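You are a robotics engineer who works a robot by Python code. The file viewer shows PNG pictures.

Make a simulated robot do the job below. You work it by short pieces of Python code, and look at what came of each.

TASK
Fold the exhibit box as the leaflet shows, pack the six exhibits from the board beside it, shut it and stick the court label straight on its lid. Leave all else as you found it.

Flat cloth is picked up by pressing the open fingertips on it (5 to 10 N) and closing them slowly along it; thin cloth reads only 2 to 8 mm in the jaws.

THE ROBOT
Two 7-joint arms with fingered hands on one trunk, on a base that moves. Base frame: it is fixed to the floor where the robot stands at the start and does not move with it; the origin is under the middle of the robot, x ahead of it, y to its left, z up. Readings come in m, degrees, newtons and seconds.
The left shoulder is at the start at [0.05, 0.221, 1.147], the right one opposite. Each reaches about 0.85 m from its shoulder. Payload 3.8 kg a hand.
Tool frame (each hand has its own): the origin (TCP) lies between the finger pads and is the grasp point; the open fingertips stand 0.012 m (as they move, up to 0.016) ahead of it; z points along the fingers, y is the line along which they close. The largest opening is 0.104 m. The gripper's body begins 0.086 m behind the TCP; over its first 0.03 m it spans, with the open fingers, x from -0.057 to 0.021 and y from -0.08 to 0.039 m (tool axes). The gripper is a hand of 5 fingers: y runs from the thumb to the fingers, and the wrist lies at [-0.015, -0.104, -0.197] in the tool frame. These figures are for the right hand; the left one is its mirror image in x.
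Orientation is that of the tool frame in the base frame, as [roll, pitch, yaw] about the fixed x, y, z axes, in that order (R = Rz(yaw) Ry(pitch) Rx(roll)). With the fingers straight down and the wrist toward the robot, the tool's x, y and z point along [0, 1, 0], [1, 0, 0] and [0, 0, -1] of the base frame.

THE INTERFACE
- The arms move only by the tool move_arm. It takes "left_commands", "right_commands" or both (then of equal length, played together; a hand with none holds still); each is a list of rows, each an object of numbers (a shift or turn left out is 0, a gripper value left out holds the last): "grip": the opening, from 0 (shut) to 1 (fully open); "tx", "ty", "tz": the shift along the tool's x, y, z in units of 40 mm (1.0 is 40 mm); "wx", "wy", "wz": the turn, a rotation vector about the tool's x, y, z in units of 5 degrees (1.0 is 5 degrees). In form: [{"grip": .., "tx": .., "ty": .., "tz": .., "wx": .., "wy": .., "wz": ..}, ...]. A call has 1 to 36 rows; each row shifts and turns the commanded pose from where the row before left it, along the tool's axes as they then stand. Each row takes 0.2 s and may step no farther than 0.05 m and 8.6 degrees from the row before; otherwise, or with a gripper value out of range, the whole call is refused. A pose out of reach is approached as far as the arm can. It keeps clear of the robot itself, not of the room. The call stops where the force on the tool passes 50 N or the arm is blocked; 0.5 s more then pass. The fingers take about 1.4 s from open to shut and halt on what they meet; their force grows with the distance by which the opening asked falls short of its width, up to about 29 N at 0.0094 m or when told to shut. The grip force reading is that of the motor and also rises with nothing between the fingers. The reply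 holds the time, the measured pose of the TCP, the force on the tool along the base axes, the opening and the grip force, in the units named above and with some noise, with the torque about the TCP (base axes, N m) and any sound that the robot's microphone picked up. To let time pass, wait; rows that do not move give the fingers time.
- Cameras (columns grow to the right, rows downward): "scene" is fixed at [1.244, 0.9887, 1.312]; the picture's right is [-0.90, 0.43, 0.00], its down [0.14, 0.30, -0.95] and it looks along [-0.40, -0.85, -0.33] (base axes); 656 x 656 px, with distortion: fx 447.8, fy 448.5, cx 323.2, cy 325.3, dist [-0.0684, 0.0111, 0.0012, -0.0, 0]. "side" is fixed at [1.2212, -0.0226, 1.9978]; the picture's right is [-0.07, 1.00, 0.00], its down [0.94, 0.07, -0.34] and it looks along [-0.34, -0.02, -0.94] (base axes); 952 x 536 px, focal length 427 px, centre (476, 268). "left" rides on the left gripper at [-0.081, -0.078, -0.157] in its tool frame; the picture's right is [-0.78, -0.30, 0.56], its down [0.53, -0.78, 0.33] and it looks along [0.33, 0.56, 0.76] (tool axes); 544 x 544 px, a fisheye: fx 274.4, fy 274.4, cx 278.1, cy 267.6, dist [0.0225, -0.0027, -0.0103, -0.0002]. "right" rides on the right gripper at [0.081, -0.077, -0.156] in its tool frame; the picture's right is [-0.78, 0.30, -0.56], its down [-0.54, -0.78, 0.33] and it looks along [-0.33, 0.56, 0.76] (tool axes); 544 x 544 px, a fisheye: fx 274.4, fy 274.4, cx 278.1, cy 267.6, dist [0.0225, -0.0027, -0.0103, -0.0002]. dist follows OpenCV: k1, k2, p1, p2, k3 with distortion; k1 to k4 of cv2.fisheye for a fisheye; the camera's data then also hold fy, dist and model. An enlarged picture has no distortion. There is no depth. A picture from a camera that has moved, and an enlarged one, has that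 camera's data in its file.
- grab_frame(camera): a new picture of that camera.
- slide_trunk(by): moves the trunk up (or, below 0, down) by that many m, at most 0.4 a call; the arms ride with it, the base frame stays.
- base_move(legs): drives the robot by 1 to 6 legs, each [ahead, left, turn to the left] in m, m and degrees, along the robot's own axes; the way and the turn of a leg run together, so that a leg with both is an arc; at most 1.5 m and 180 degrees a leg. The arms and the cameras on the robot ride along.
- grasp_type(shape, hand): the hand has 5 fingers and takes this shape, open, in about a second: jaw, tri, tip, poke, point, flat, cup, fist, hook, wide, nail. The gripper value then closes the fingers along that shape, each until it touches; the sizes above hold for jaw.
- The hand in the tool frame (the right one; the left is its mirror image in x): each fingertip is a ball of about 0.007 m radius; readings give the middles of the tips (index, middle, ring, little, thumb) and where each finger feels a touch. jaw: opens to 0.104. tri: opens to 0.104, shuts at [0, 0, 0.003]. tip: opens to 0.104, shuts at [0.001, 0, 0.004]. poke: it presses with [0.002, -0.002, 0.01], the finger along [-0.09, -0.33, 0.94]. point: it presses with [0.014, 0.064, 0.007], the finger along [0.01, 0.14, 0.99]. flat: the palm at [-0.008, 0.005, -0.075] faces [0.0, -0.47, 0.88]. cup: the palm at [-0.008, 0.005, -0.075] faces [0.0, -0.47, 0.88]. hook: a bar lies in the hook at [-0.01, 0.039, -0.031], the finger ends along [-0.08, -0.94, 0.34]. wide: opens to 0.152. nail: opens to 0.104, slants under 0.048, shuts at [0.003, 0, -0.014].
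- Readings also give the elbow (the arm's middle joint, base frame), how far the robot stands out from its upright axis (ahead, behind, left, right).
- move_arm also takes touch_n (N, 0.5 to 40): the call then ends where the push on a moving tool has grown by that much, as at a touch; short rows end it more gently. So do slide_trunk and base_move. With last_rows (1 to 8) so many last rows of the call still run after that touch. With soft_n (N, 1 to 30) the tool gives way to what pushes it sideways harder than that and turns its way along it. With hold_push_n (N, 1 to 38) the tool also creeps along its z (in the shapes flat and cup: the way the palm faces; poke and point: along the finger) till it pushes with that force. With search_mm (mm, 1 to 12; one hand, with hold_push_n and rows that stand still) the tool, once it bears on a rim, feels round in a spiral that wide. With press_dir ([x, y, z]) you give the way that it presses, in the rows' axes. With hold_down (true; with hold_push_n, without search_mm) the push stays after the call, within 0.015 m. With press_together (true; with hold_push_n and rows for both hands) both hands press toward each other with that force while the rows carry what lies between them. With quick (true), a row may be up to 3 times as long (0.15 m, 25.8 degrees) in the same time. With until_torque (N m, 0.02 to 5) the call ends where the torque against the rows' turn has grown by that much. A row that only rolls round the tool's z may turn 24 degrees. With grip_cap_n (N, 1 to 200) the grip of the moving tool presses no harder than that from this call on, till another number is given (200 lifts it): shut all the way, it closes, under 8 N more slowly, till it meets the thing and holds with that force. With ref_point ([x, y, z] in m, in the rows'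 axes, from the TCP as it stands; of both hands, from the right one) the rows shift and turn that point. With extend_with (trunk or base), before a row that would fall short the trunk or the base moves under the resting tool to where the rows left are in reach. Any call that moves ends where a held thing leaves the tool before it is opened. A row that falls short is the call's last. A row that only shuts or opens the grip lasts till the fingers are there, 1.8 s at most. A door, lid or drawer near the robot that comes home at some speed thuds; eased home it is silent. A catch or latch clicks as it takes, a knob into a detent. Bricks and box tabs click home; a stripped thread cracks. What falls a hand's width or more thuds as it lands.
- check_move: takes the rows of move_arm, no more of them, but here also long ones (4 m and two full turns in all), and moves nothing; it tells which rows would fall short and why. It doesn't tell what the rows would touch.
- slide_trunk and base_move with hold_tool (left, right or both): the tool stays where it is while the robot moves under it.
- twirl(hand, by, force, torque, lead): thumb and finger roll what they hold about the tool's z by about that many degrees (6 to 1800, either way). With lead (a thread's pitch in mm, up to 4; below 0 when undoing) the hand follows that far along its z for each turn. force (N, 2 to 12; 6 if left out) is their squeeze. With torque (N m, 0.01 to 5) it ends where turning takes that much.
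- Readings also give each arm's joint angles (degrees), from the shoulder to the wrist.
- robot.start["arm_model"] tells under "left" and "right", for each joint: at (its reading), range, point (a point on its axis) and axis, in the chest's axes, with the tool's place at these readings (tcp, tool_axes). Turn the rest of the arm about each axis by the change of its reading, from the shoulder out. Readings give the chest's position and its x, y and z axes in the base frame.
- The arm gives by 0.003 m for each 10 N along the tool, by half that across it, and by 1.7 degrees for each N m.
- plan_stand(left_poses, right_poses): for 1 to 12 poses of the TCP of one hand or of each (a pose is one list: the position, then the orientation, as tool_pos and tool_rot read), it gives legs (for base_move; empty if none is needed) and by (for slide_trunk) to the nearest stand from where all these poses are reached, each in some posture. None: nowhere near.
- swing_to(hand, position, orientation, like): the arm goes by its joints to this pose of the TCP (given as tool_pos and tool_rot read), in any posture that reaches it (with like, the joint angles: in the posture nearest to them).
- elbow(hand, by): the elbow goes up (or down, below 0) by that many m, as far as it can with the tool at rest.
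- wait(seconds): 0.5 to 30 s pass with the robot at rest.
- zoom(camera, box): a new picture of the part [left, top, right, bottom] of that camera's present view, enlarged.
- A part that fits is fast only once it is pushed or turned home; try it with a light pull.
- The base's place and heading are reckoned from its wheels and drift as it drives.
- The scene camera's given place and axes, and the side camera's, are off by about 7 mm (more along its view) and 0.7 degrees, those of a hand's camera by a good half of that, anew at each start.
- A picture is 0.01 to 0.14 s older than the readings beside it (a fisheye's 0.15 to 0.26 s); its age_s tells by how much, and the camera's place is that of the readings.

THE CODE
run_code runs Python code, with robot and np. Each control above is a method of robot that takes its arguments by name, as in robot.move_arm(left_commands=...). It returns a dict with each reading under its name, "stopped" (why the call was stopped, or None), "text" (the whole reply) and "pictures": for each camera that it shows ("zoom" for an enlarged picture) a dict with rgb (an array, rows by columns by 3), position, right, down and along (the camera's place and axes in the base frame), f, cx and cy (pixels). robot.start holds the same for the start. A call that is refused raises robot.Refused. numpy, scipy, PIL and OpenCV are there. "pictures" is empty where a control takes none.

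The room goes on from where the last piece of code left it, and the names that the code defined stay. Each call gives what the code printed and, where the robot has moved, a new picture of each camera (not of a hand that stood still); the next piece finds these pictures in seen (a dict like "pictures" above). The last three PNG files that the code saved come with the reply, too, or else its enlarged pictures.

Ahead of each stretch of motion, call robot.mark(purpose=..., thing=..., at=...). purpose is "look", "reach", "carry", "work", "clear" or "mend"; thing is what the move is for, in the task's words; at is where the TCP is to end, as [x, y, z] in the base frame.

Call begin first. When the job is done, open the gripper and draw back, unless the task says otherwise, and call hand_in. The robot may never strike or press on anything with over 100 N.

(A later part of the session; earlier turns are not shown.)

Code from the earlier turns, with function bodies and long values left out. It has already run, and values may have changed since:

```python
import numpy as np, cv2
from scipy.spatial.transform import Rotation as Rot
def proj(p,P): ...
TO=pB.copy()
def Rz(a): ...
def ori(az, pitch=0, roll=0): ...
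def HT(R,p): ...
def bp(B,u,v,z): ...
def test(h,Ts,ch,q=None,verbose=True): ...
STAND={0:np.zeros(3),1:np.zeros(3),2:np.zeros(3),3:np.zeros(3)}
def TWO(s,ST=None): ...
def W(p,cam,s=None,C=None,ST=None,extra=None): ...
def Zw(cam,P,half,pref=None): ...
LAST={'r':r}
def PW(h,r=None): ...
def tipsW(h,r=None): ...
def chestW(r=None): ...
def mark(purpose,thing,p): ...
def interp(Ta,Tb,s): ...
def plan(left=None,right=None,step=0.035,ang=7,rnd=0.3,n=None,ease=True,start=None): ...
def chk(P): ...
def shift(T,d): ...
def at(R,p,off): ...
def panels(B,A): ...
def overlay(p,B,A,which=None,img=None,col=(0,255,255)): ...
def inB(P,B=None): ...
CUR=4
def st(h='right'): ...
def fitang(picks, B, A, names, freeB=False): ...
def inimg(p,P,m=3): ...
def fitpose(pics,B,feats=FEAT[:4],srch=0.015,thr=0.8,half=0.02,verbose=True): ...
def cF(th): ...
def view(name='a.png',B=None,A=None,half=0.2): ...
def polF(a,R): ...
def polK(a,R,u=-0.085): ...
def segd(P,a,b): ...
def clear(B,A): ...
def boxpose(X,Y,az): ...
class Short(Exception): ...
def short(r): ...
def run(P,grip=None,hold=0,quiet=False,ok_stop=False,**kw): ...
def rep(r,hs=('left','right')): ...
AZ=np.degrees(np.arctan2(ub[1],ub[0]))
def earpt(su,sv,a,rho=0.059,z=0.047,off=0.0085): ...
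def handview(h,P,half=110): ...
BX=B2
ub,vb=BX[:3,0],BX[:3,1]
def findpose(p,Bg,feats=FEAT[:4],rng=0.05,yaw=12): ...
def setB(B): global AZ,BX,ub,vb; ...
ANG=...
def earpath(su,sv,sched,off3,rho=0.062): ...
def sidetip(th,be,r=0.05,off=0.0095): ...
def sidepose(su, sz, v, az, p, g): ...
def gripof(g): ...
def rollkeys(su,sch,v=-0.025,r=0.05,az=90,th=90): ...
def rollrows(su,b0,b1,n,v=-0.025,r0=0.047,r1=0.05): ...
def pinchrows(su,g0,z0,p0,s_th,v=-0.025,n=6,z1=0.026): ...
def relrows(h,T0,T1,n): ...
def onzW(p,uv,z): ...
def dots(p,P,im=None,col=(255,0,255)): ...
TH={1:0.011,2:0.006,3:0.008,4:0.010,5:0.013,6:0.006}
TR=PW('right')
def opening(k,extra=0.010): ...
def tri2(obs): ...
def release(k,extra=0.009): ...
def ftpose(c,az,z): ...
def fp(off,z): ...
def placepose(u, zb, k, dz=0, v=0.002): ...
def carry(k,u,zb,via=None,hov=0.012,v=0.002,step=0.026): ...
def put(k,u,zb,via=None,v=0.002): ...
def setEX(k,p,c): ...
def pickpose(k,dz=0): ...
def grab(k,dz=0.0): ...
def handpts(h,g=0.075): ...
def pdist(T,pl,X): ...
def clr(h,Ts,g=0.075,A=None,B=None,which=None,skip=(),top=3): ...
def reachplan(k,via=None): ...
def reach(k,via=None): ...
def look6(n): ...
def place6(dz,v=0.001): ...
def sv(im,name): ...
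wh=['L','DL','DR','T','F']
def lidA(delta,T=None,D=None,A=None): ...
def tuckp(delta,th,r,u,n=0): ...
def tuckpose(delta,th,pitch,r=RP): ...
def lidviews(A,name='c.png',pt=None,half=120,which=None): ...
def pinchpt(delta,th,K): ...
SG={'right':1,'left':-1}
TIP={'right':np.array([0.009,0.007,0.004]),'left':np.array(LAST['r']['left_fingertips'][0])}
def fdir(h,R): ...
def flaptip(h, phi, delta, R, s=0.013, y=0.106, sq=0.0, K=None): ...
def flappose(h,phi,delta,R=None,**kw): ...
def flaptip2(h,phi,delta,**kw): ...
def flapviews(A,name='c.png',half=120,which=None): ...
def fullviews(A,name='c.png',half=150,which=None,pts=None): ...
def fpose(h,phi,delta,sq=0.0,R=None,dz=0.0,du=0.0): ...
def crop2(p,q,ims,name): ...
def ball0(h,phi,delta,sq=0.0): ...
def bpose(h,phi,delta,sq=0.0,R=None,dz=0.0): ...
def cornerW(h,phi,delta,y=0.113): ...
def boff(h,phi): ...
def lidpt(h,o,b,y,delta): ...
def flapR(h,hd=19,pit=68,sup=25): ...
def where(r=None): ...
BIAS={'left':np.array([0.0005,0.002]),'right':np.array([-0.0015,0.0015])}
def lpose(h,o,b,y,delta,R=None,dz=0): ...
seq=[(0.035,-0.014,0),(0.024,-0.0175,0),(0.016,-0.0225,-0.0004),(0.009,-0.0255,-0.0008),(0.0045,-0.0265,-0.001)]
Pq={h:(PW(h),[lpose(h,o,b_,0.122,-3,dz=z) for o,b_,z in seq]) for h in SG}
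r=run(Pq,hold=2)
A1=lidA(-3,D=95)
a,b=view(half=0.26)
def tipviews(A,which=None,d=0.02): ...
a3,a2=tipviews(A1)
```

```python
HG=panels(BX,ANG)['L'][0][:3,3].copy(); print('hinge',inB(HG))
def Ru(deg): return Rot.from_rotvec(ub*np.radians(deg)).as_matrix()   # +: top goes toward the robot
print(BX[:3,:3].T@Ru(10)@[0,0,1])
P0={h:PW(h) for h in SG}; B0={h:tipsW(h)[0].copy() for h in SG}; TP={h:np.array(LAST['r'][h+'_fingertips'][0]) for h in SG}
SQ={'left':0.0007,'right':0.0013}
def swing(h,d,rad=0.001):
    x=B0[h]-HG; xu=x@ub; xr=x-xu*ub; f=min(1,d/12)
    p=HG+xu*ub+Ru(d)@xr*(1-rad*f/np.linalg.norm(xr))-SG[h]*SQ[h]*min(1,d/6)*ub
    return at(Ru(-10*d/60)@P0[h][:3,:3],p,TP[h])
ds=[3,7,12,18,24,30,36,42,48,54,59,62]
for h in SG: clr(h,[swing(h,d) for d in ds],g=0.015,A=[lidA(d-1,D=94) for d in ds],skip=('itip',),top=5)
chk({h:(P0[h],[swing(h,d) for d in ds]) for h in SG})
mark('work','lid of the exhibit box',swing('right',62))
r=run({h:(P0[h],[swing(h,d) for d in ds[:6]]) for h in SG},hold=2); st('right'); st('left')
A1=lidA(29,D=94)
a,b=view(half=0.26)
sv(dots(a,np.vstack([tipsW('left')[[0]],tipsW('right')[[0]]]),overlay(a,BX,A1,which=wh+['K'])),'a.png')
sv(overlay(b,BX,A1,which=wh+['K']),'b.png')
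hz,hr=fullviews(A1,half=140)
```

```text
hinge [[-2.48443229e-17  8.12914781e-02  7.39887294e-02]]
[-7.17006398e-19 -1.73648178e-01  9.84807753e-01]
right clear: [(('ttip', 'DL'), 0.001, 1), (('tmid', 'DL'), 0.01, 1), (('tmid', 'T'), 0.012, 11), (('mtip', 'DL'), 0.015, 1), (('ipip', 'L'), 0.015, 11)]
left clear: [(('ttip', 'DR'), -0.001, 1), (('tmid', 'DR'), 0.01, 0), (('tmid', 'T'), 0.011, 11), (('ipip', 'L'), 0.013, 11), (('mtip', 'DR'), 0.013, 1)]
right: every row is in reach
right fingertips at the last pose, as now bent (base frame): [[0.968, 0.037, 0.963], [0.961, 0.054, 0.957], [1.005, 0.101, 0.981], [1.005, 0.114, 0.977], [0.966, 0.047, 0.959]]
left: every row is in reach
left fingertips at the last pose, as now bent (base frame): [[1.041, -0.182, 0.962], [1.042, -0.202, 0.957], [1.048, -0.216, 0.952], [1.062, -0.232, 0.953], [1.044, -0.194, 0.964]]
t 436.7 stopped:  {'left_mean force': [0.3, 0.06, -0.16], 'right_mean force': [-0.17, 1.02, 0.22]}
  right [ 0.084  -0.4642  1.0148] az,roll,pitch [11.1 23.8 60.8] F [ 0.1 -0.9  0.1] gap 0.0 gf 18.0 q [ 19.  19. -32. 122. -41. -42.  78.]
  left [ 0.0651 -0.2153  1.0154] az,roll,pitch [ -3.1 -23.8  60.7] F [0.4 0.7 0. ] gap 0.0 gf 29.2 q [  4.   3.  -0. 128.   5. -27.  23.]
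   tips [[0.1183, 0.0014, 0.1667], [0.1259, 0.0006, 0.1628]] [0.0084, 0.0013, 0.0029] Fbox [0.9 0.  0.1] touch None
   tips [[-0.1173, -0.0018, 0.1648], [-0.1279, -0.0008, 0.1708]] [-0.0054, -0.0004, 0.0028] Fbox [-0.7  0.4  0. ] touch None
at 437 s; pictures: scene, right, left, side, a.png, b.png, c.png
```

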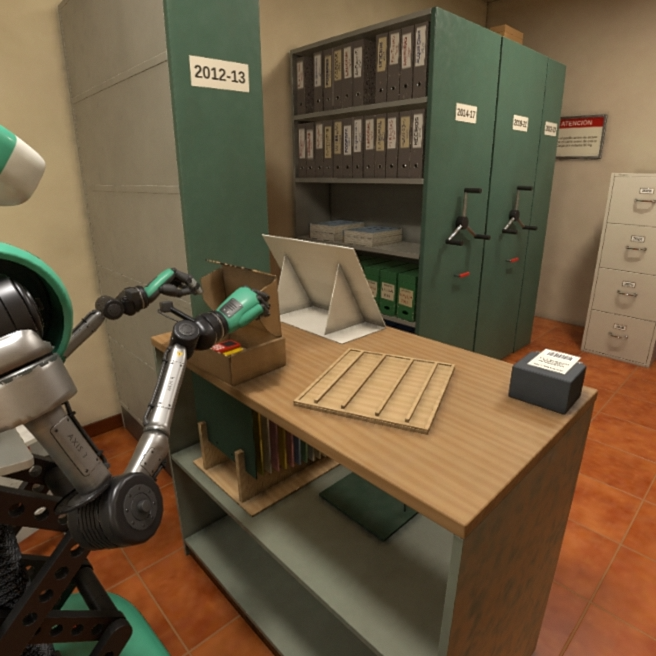

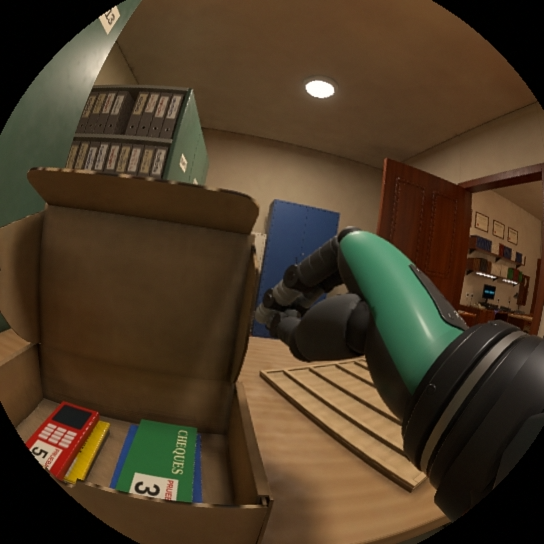

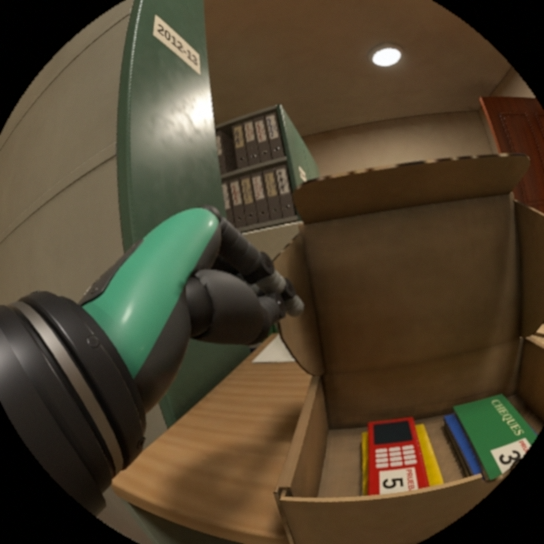

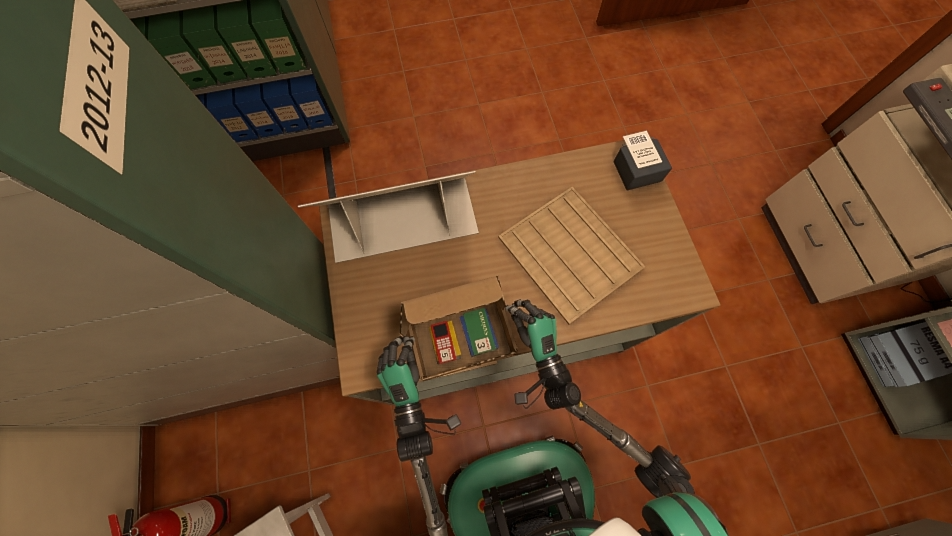

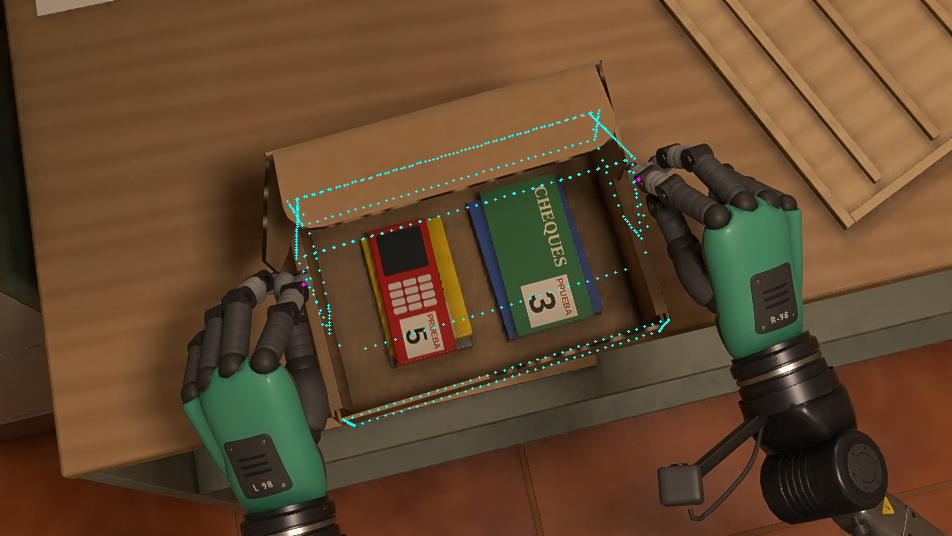

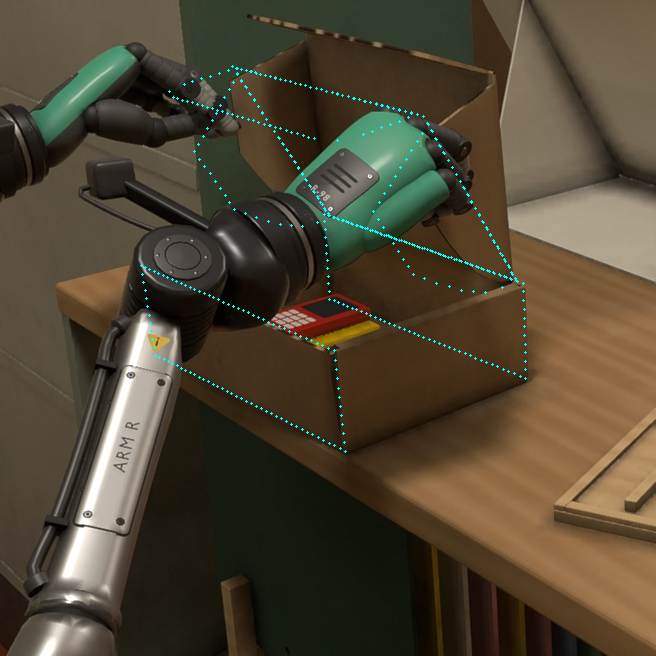

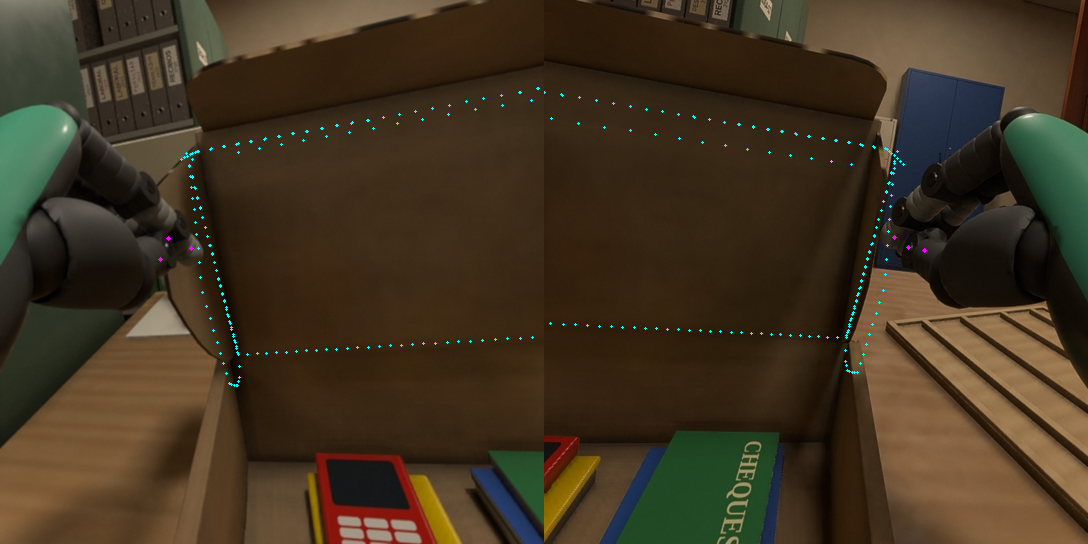

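```python
A1=lidA(8,D=92); A1['DR']=68
zl=handview('left',bp(BX,-0.116,0.06,0.085),45); zr=handview('right',bp(BX,0.116,0.06,0.085),45)
sv(np.hstack([zl['rgb'],zr['rgb']]),'c.png')
zl2=handview('right',bp(BX,-0.116,0.05,0.11),60); zr2=handview('left',bp(BX,0.116,0.05,0.11),60)
sv(np.hstack([zl2['rgb'],zr2['rgb']]),'a.png')
a3,a2=tipviews(A1,d=-0.03)
```

```text
at 437 s; pictures: c.png, a.png, b.png
```

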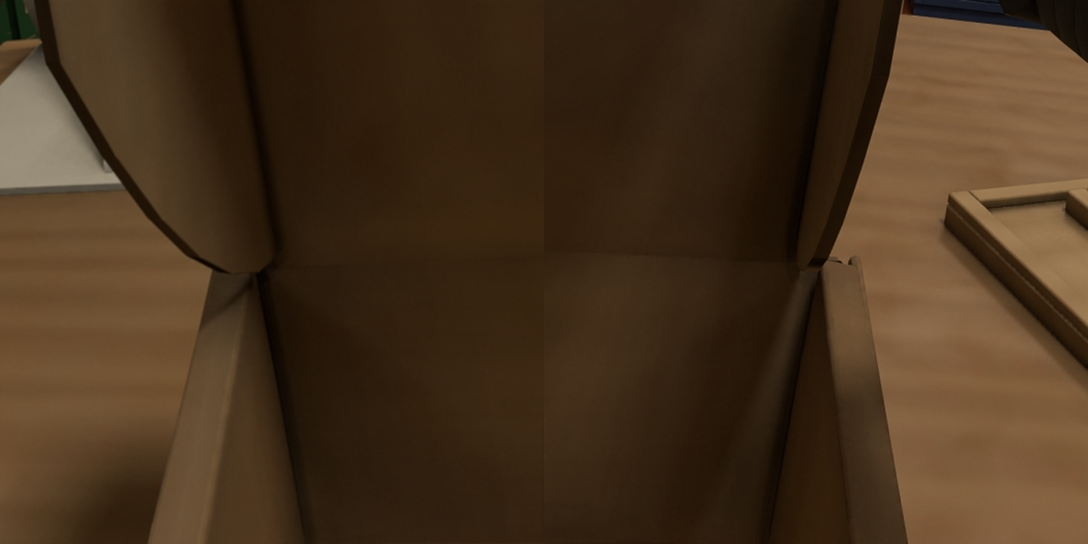

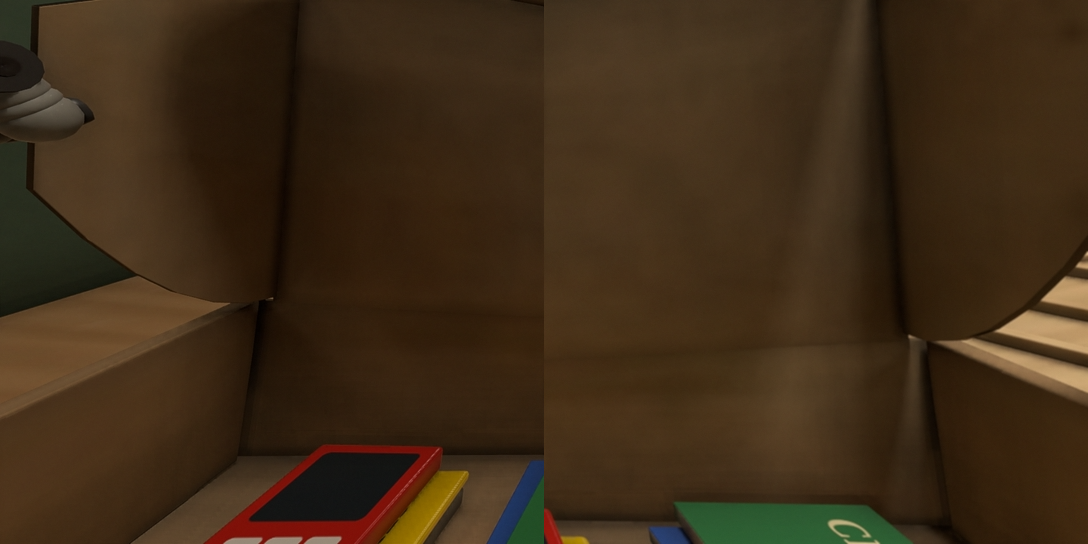

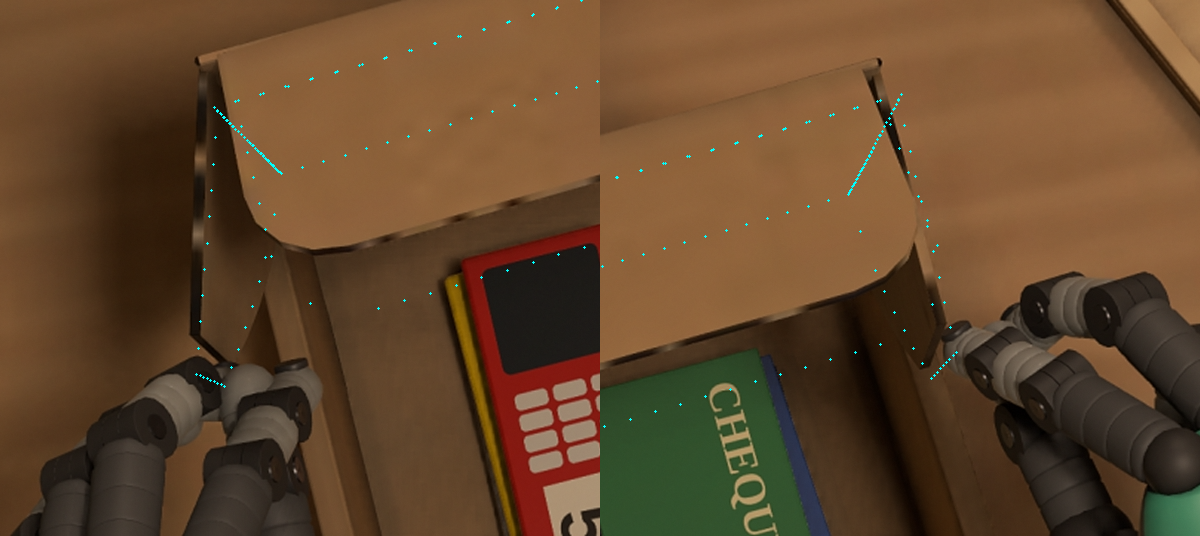

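```python
picks=[(a3,'L',(0.1555,0.1135,-0.0015),(197+176,61)),(a3,'DR',(0.064,-0.126,-0.0015),(194+176,335)),(a2,'L',(0.1555,-0.1135,-0.0015),(879-424,62)),
(a2,'DL',(0.064,0.067,-0.0015),(928-424,370)),(a,'F',(0.0728,-0.121),(345,419)),(a,'F',(0.0728,0.121),(664,319)),(a3,'T',(0.067,0.086),(315+176,250)),
(b,'L',(0.1555,-0.1135),(497,72)),(b,'K',(0.074,-0.121),(515,283)),(b,'B',(0.124,-0.082,-0.002),(344,452)),(b,'T',(0.067,0.086),(248,17)),(zl2,'DR',(0.064,-0.126),(36,6)),(zl2,'DR',(0.064,-0.067),(30,189))]
A2,B2=fitang(picks,BX,dict(A1),['L','T','DL','DR','F'],freeB=True)
print('delta',A2['K']+A2['L']-90)
setB(B2); ANG.update(A2); print(BX[:3,3],AZ)
st('left'); st('right'); print(np.round(LAST['r']['left_fingertips'],4))
sv(overlay(b,BX,ANG,which=wh+['K','SL']),'b.png')
```

```text
{'L': 4.3, 'T': 66.8, 'DL': 91.5, 'DR': 74.9, 'F': 89.1} res mm [2.  1.  2.9 2.1 4.6 1.  7.9 2.8 2.8 3.1 1.8 1.2 1.3] [-3.05 -1.04 -0.29]
delta 3.305167130756473
[ 0.07525251 -0.33496533  0.85120831] 3.452488759468978
   tips [[-0.1142, -0.0013, 0.1648], [-0.1248, -0.0004, 0.1708]] [-0.0054, -0.0004, 0.0028] Fbox [-0.7  0.4  0. ] touch None
   tips [[0.1214, 0.0031, 0.1667], [0.129, 0.0023, 0.1628]] [0.0084, 0.0013, 0.0029] Fbox [0.9 0.  0.1] touch None
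[[-0.0054 -0.0004  0.0028]
 [ 0.0127  0.0039  0.0039]
 [ 0.0273  0.004  -0.0003]
 [ 0.0427  0.0055 -0.0124]
 [ 0.0019  0.008  -0.0023]]
at 437 s; pictures: b.png
```

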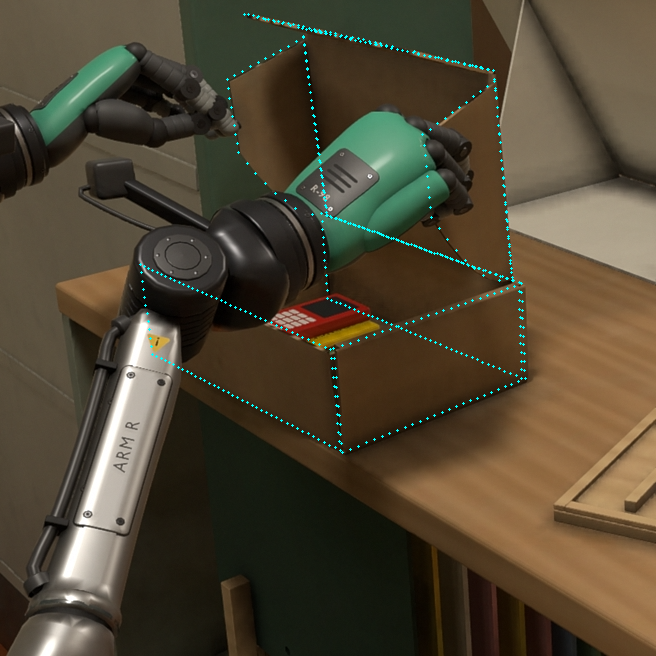

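```python
HG=panels(BX,ANG)['L'][0][:3,3].copy()
GL=0.067
THL=np.array([0,-GL/2,0.004]); IXL=np.array([-0.006,GL/2,0.005])
def RL(delta,rel=7,hd=30): return Ru(delta+rel)@ori(AZ-hd,0)
def lgrip(o,b,y,delta,rel=7): return at(RL(delta,rel),lidpt('left',o,b,y,delta),THL)
def inlid(Pts,delta):
    L=panels(BX,lidA(delta))['L'][0]; x=(np.atleast_2d(Pts)-L[:3,3])@L[:3,:3]; return np.round(np.c_[-x[:,1],-x[:,2],x[:,0]],4)   # u, behind, up
Gf=lgrip(0.0035,-0.041,0.116,3.3)
print('index (u,b,y)',inlid(Gf[:3,3]+Gf[:3,:3]@IXL,3.3))
Gpre=lgrip(0.034,-0.037,0.116,3.3)
A0=lidA(3.3); A0.update(DL=62,DR=73)
T0=PW('left')
La=at(interp(T0,Gpre,0.3)[:3,:3],bp(BX,-0.150,-0.012,0.172),[0,0,0])
Lb=at(interp(T0,Gpre,0.8)[:3,:3],bp(BX,-0.176,0.050,0.192),[0,0,0])
Lc=shift(Gpre,-0.026*ub+0.003*vb)
RR=PW('right')[:3,:3].copy(); TPR=np.array(LAST['r']['right_fingertips'][0])
def rpose(o,b,y,delta,R=None): return at(RR if R is None else R,lidpt('right',o,b,y,delta)-BIAS['right'][0]*ub-BIAS['right'][1]*vb,TPR)
Pm=plan(left=[La,Lb,Lc,Gpre],right=[rpose(0.032,-0.068,0.10,3.3),rpose(0.048,-0.05,0.112,3.3),rpose(0.037,-0.035,0.118,3.3)],step=0.025)
n=len(Pm['left'][1]); print(n)
clr('left',Pm['left'][1][:3],g=0.02,A=A0,top=3); clr('left',Pm['left'][1][3:],g=GL,A=A0,top=5)
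clr('left',[Gf],g=GL,A=lidA(3.3,D=95),top=6)
dl=[10,20,30,40,50,60]
SWL=[lgrip(0.0035,-0.045,0.116,d) for d in dl]
clr('left',SWL,g=GL,A=[lidA(d,D=93) for d in dl],top=8)
SWR=[rpose(0.0035,-0.046,0.118,d,Ru(-5*d/50)@RR) for d in dl[:-1]]
clr('right',SWR,g=0.015,A=[lidA(d,D=93) for d in dl],top=5)
chk({'left':(T0,Pm['left'][1]+[Gf]+SWL),'right':(PW('right'),Pm['right'][1]+SWR)})
test('left',[Gpre,Gf]+SWL[1::2],chestW(),np.array(LAST['r']['left_joint angles']));
```

```text
index (u,b,y) [[-0.0783  0.0137  0.1217]]
13
left clear: [(('mtip', 'DR'), 0.0, 0), (('itip', 'DR'), 0.003, 2), (('rtip', 'DR'), 0.014, 0)]
left clear: [(('itip', 'DR'), 0.003, 0), (('ipip', 'L'), 0.006, 9), (('ipip', 'T'), 0.006, 9), (('itip', 'L'), 0.007, 9), (('ttip', 'DR'), 0.011, 9)]
left clear: [(('ttip', 'DR'), -0.004, 0), (('ipip', 'L'), 0.002, 0), (('ipip', 'T'), 0.002, 0), (('itip', 'L'), 0.003, 0), (('tmid', 'T'), 0.006, 0), (('mtip', 'L'), 0.012, 0)]
left clear: [(('ttip', 'DR'), -0.005, 0), (('itip', 'L'), -0.001, 3), (('ipip', 'L'), -0.001, 5), (('ipip', 'T'), -0.001, 5), (('mtip', 'L'), 0.008, 1), (('ttip', 'PR'), 0.008, 5), (('ttip', 'RR'), 0.008, 5), (('tmid', 'T'), 0.008, 3)]
right clear: [(('itip', 'DL'), 0.0, 4), (('ttip', 'DL'), 0.002, 0), (('mtip', 'DL'), 0.016, 0), (('ttip', 'PL'), 0.019, 4), (('ttip', 'SL'), 0.019, 4)]
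left: every row is in reach
left fingertips at the last pose, as now bent (base frame): [[1.031, -0.169, 0.969], [1.028, -0.183, 0.981], [1.033, -0.196, 0.989], [1.045, -0.207, 1.002], [1.031, -0.171, 0.981]]
right: every row is in reach
right fingertips at the last pose, as now bent (base frame): [[0.974, 0.035, 0.967], [0.967, 0.052, 0.962], [1.011, 0.099, 0.985], [1.012, 0.112, 0.981], [0.972, 0.044, 0.965]]
l err 0.0000 [ 68.  38. -33.  91.  56. -79.  -0.] marg 36 el [-0.24 -0.03  1.05] wr [ 0.01 -0.14  1.23]
l err 0.0000 [ 70.  36. -37.  92.  55. -79.   4.] marg 36 el [-0.24 -0.04  1.06] wr [ 0.01 -0.17  1.23]
l err 0.0000 [ 51.  45. -29. 115.  42. -65.  10.] marg 29 el [-0.3  -0.    1.01] wr [-0.07 -0.18  1.17]
l err 0.0000 [ 26.  53. -24. 130.  12. -43.  24.] marg 14 el [-0.38  0.02  0.98] wr [-0.15 -0.18  1.08]
l err 0.0000 [ -1.  36. -14. 128. -36. -16.  39.] marg 16 el [-0.47 -0.04  0.91] wr [-0.18 -0.18  0.97]
at 437 s; pictures: scene, side
```

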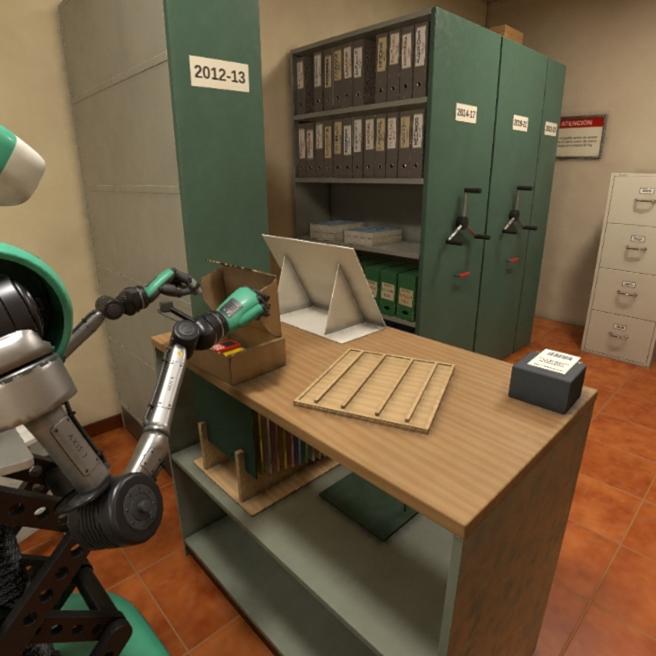

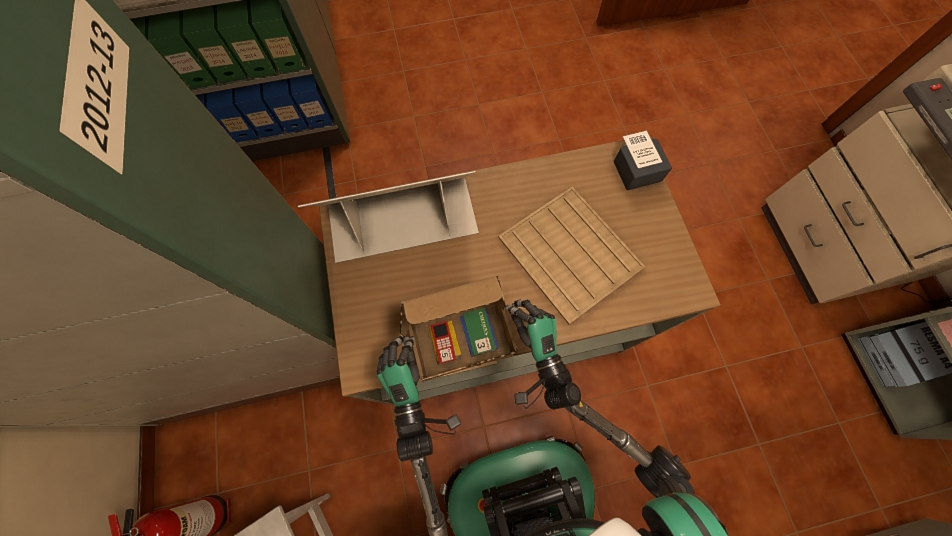

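```python
La=at(interp(T0,Gpre,0.25)[:3,:3],bp(BX,-0.152,-0.026,0.170),[0,0,0])
La2=at(interp(T0,Gpre,0.5)[:3,:3],bp(BX,-0.182,-0.008,0.180),[0,0,0])
Lb=at(interp(T0,Gpre,0.85)[:3,:3],bp(BX,-0.180,0.052,0.192),[0,0,0])
Lc=shift(Gpre,-0.026*ub+0.004*vb)
Gpre2=shift(Gpre,0.001*vb)
Pm=plan(left=[La,La2,Lb,Lc,Gpre2],right=[rpose(0.032,-0.068,0.10,3.3),rpose(0.048,-0.05,0.112,3.3),rpose(0.037,-0.035,0.118,3.3)],step=0.025)
n=len(Pm['left'][1]); print(n)
clr('left',Pm['left'][1][:4],g=0.02,A=A0,top=2); m=clr('left',Pm['left'][1][3:],g=GL,A=A0,top=4)
assert m>0.004
mark('reach','lid of the exhibit box',Gpre2)
r=run(Pm,grip={'left':[None,None,gripof(GL)]+[None]*(n-3)}); st('right'); st('left')
print(np.round(r['left_fingertips'],4)); print('left tips (u,b,y)',inlid(tipsW('left'),3.3))
a,b=view(half=0.26)
sv(dots(b,np.vstack([tipsW('left')[[0,4]],tipsW('right')[[0]]]),overlay(b,BX,A0,which=wh+['K'])),'a.png')
a3,a2=tipviews(A0,d=0.02)
hz=handview('left',lidpt('left',0.01,-0.02,0.12,3.3),110); hr=handview('right',lidpt('left',0.0,-0.02,0.12,3.3),70)
sv(np.hstack([dots(p,tipsW('left')[[0,1,4]],overlay(p,BX,A0,which=wh)) for p in (hz,hr)]),'c.png')
```

```text
13
left clear: [(('mtip', 'DR'), 0.004, 0), (('itip', 'DR'), 0.008, 0)]
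left clear: [(('ipip', 'L'), 0.006, 9), (('ipip', 'T'), 0.006, 9), (('itip', 'L'), 0.008, 9), (('itip', 'DR'), 0.009, 9)]
t 440.0 stopped:  {}
  left [ 0.1326 -0.2001  1.0472] az,roll,pitch [-26.3   4.9   8.5] F [-0.6  0.1  0.4] gap 0.0504 gf 0.0 q [ 66.  35. -28.  90.  54. -82.  -3.]
  right [ 0.1207 -0.4924  1.0393] az,roll,pitch [11.1 23.8 60.8] F [0.3 0.9 0. ] gap 0.0 gf 17.3 q [ 26.  23. -29. 118. -31. -41.  76.]
   tips [[0.1517, 0.038, 0.1912], [0.1593, 0.0373, 0.1873]] [0.0084, 0.0013, 0.0029] Fbox [-0.9  0.4  0. ] touch None
   tips [[-0.1099, 0.0917, 0.1956], [-0.1483, 0.0369, 0.1886]] [-0.0054, 0.0331, 0.0049] Fbox [-0.2 -0.6  0.4] touch None
[[-0.0054  0.0331  0.0049]
 [ 0.0113  0.0335  0.0039]
 [ 0.0278  0.034   0.001 ]
 [ 0.042   0.0359 -0.0126]
 [ 0.0001 -0.0339  0.0024]]
left tips (u,b,y) [[-0.1099  0.0174  0.1208]
 [-0.1241  0.026   0.1228]
 [-0.1382  0.0343  0.1266]
 [-0.1495  0.0415  0.1411]
 [-0.1483 -0.0377  0.117 ]]
at 440 s; pictures: scene, right, left, side, a.png, b.png, c.png
```

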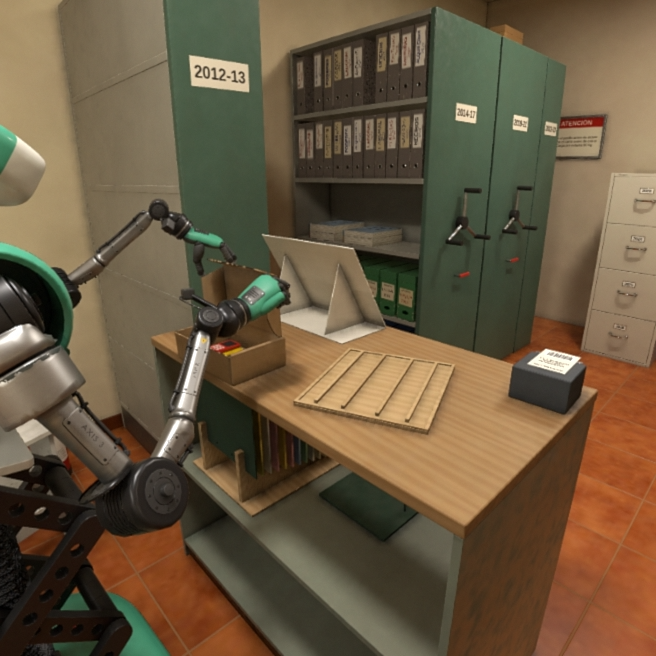

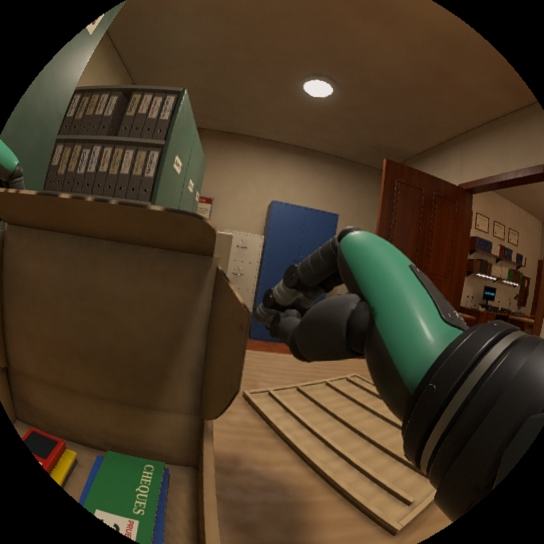

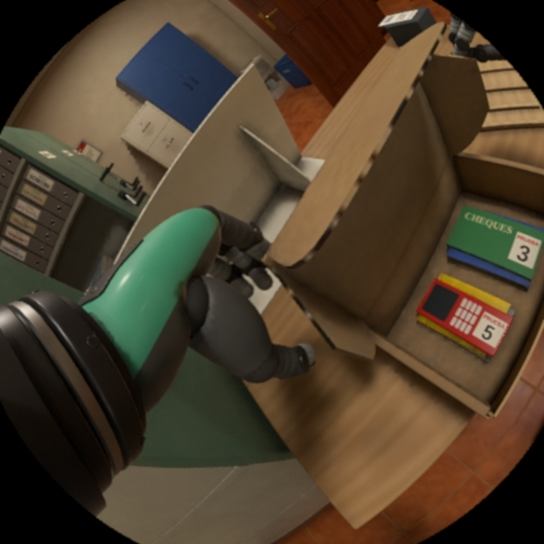

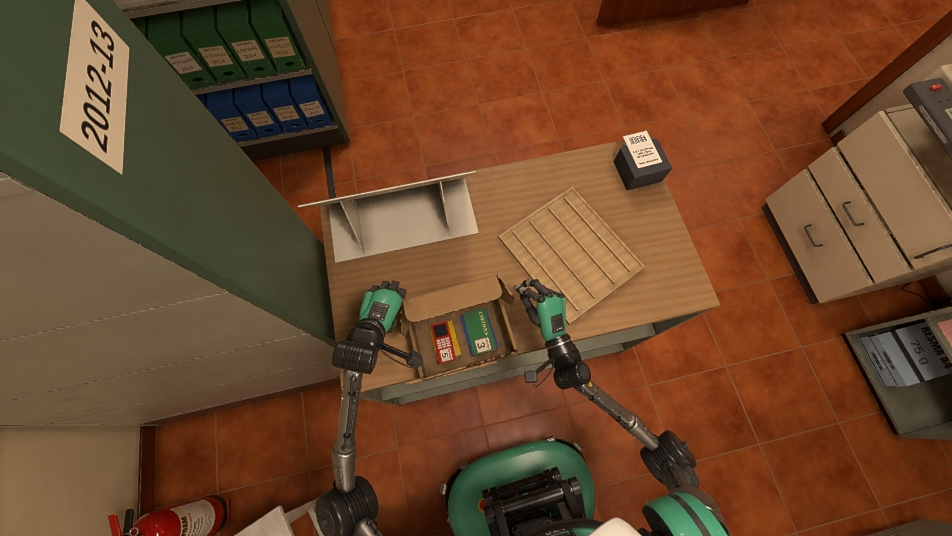

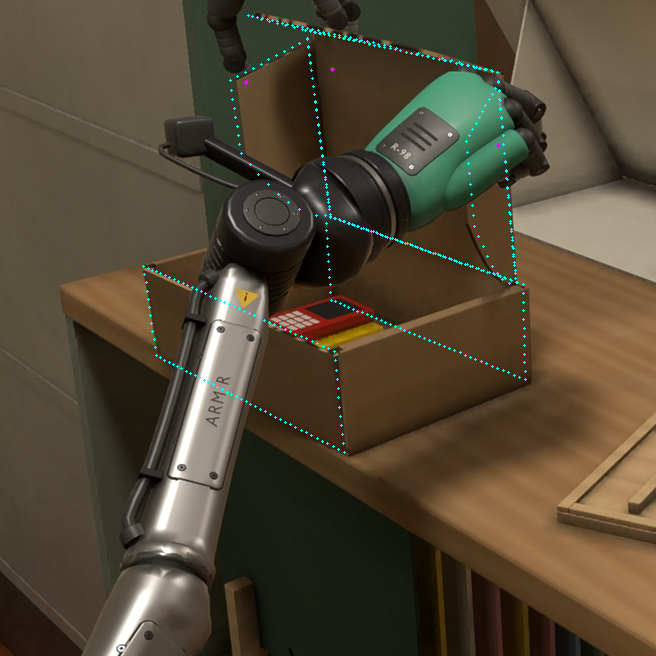

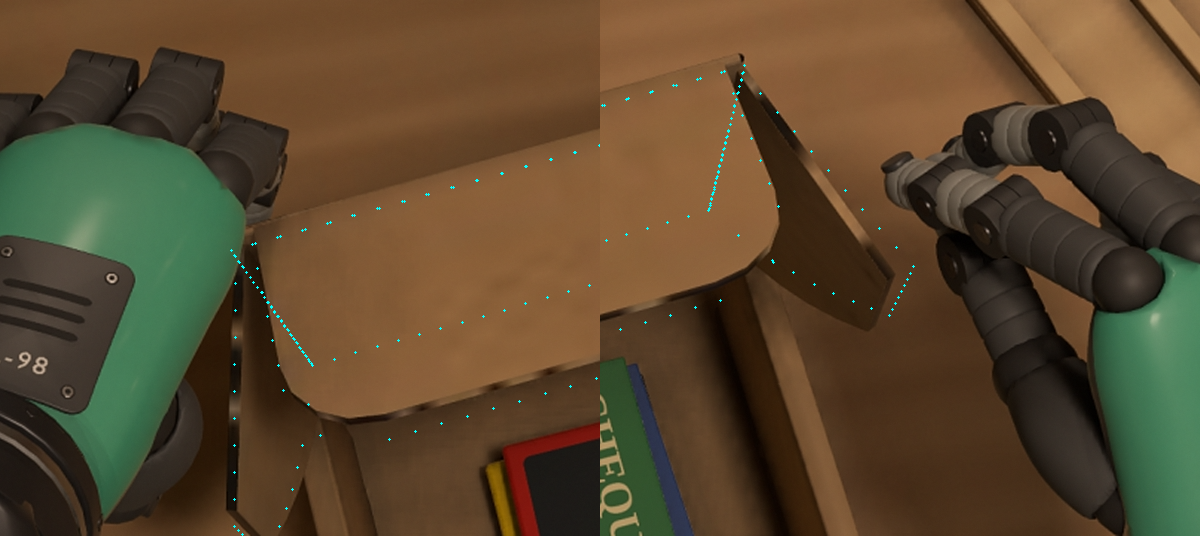

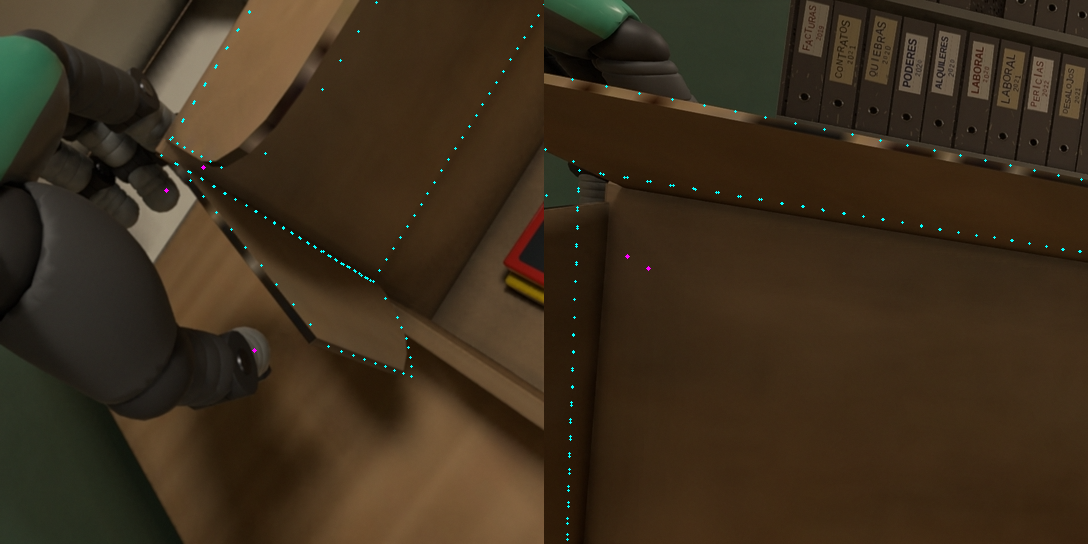

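```python
setB(shift(BX,0.0012*ub)); HG=panels(BX,ANG)['L'][0][:3,3].copy()
THL=np.array(LAST['r']['left_fingertips'][4])
Lk=[lgrip(0.022,-0.037,0.116,3),lgrip(0.011,-0.039,0.116,3),lgrip(0.0035,-0.041,0.116,3),lgrip(0.003,-0.045,0.116,5),lgrip(0.003,-0.0455,0.116,10),lgrip(0.003,-0.0455,0.1157,16),lgrip(0.003,-0.0455,0.1154,22)]
Rk=[rpose(0.025,-0.039,0.118,3),rpose(0.013,-0.043,0.118,3),rpose(0.0035,-0.045,0.118,3),rpose(0.003,-0.045,0.118,5),rpose(0.003,-0.045,0.118,10,Ru(-1)@RR),rpose(0.003,-0.045,0.118,16,Ru(-1.6)@RR),rpose(0.003,-0.045,0.118,22,Ru(-2.2)@RR)]
mark('work','lid of the exhibit box',Lk[-1])
r=run({'left':(PW('left'),Lk),'right':(PW('right'),Rk)},hold=2); st('right'); st('left')
print('left tips (u,b,y)',inlid(tipsW('left')[[0,4]],22))
A1=lidA(22,D=95)
a,b=view(half=0.26)
sv(dots(b,np.vstack([tipsW('left')[[0,4]],tipsW('right')[[0]]]),overlay(b,BX,A1,which=wh+['K'])),'a.png')
a3,a2=tipviews(A1,d=0.0)
hz=handview('left',lidpt('left',0.0,-0.03,0.07,22),100); hr=handview('right',lidpt('right',0.0,-0.03,0.06,22),100)
sv(np.hstack([overlay(p,BX,A1,which=wh) for p in (hz,hr)]),'c.png')
```

```text
t 442.0 stopped:  {'left_mean force': [-0.47, -1.96, 1.52], 'left_touch': [[-0.0124, 0.0372, -0.0312], None, None, None, [-0.0053, -0.0298, 0.0039]], 'right_mean force': [0.27, 1.41, 0.39]}
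  left [ 0.0914 -0.2354  1.032 ] az,roll,pitch [-23.4  14.3  25.8] F [0.7 2.3 1.7] gap 0.052 gf 0.2 q [ 46.  43. -26. 117.  38. -65.   8.]
  right [ 0.0768 -0.463   1.0155] az,roll,pitch [ 9.8 23.8 58.4] F [-0.8 -1.2  0.4] gap 0.0 gf 17.9 q [ 19.  20. -33. 124. -38. -46.  76.]
   tips [[0.1185, -0.0039, 0.1673], [0.1261, -0.0048, 0.1634]] [0.0084, 0.0013, 0.0029] Fbox [ 1.2 -0.9  0.4] touch None
   tips [[-0.0773, 0.0474, 0.1902], [-0.1153, -0.0024, 0.1637]] [-0.0059, 0.0343, 0.0041] Fbox [-2.3  0.8  1.7] touch [[-0.0124, 0.0372, -0.0312], None, None, None, [-0.0053, -0.0298, 0.0039]]
left tips (u,b,y) [[-0.0773  0.0121  0.1205]
 [-0.1153 -0.044   0.1145]]
at 442 s; pictures: scene, right, left, side, a.png, b.png, c.png
```

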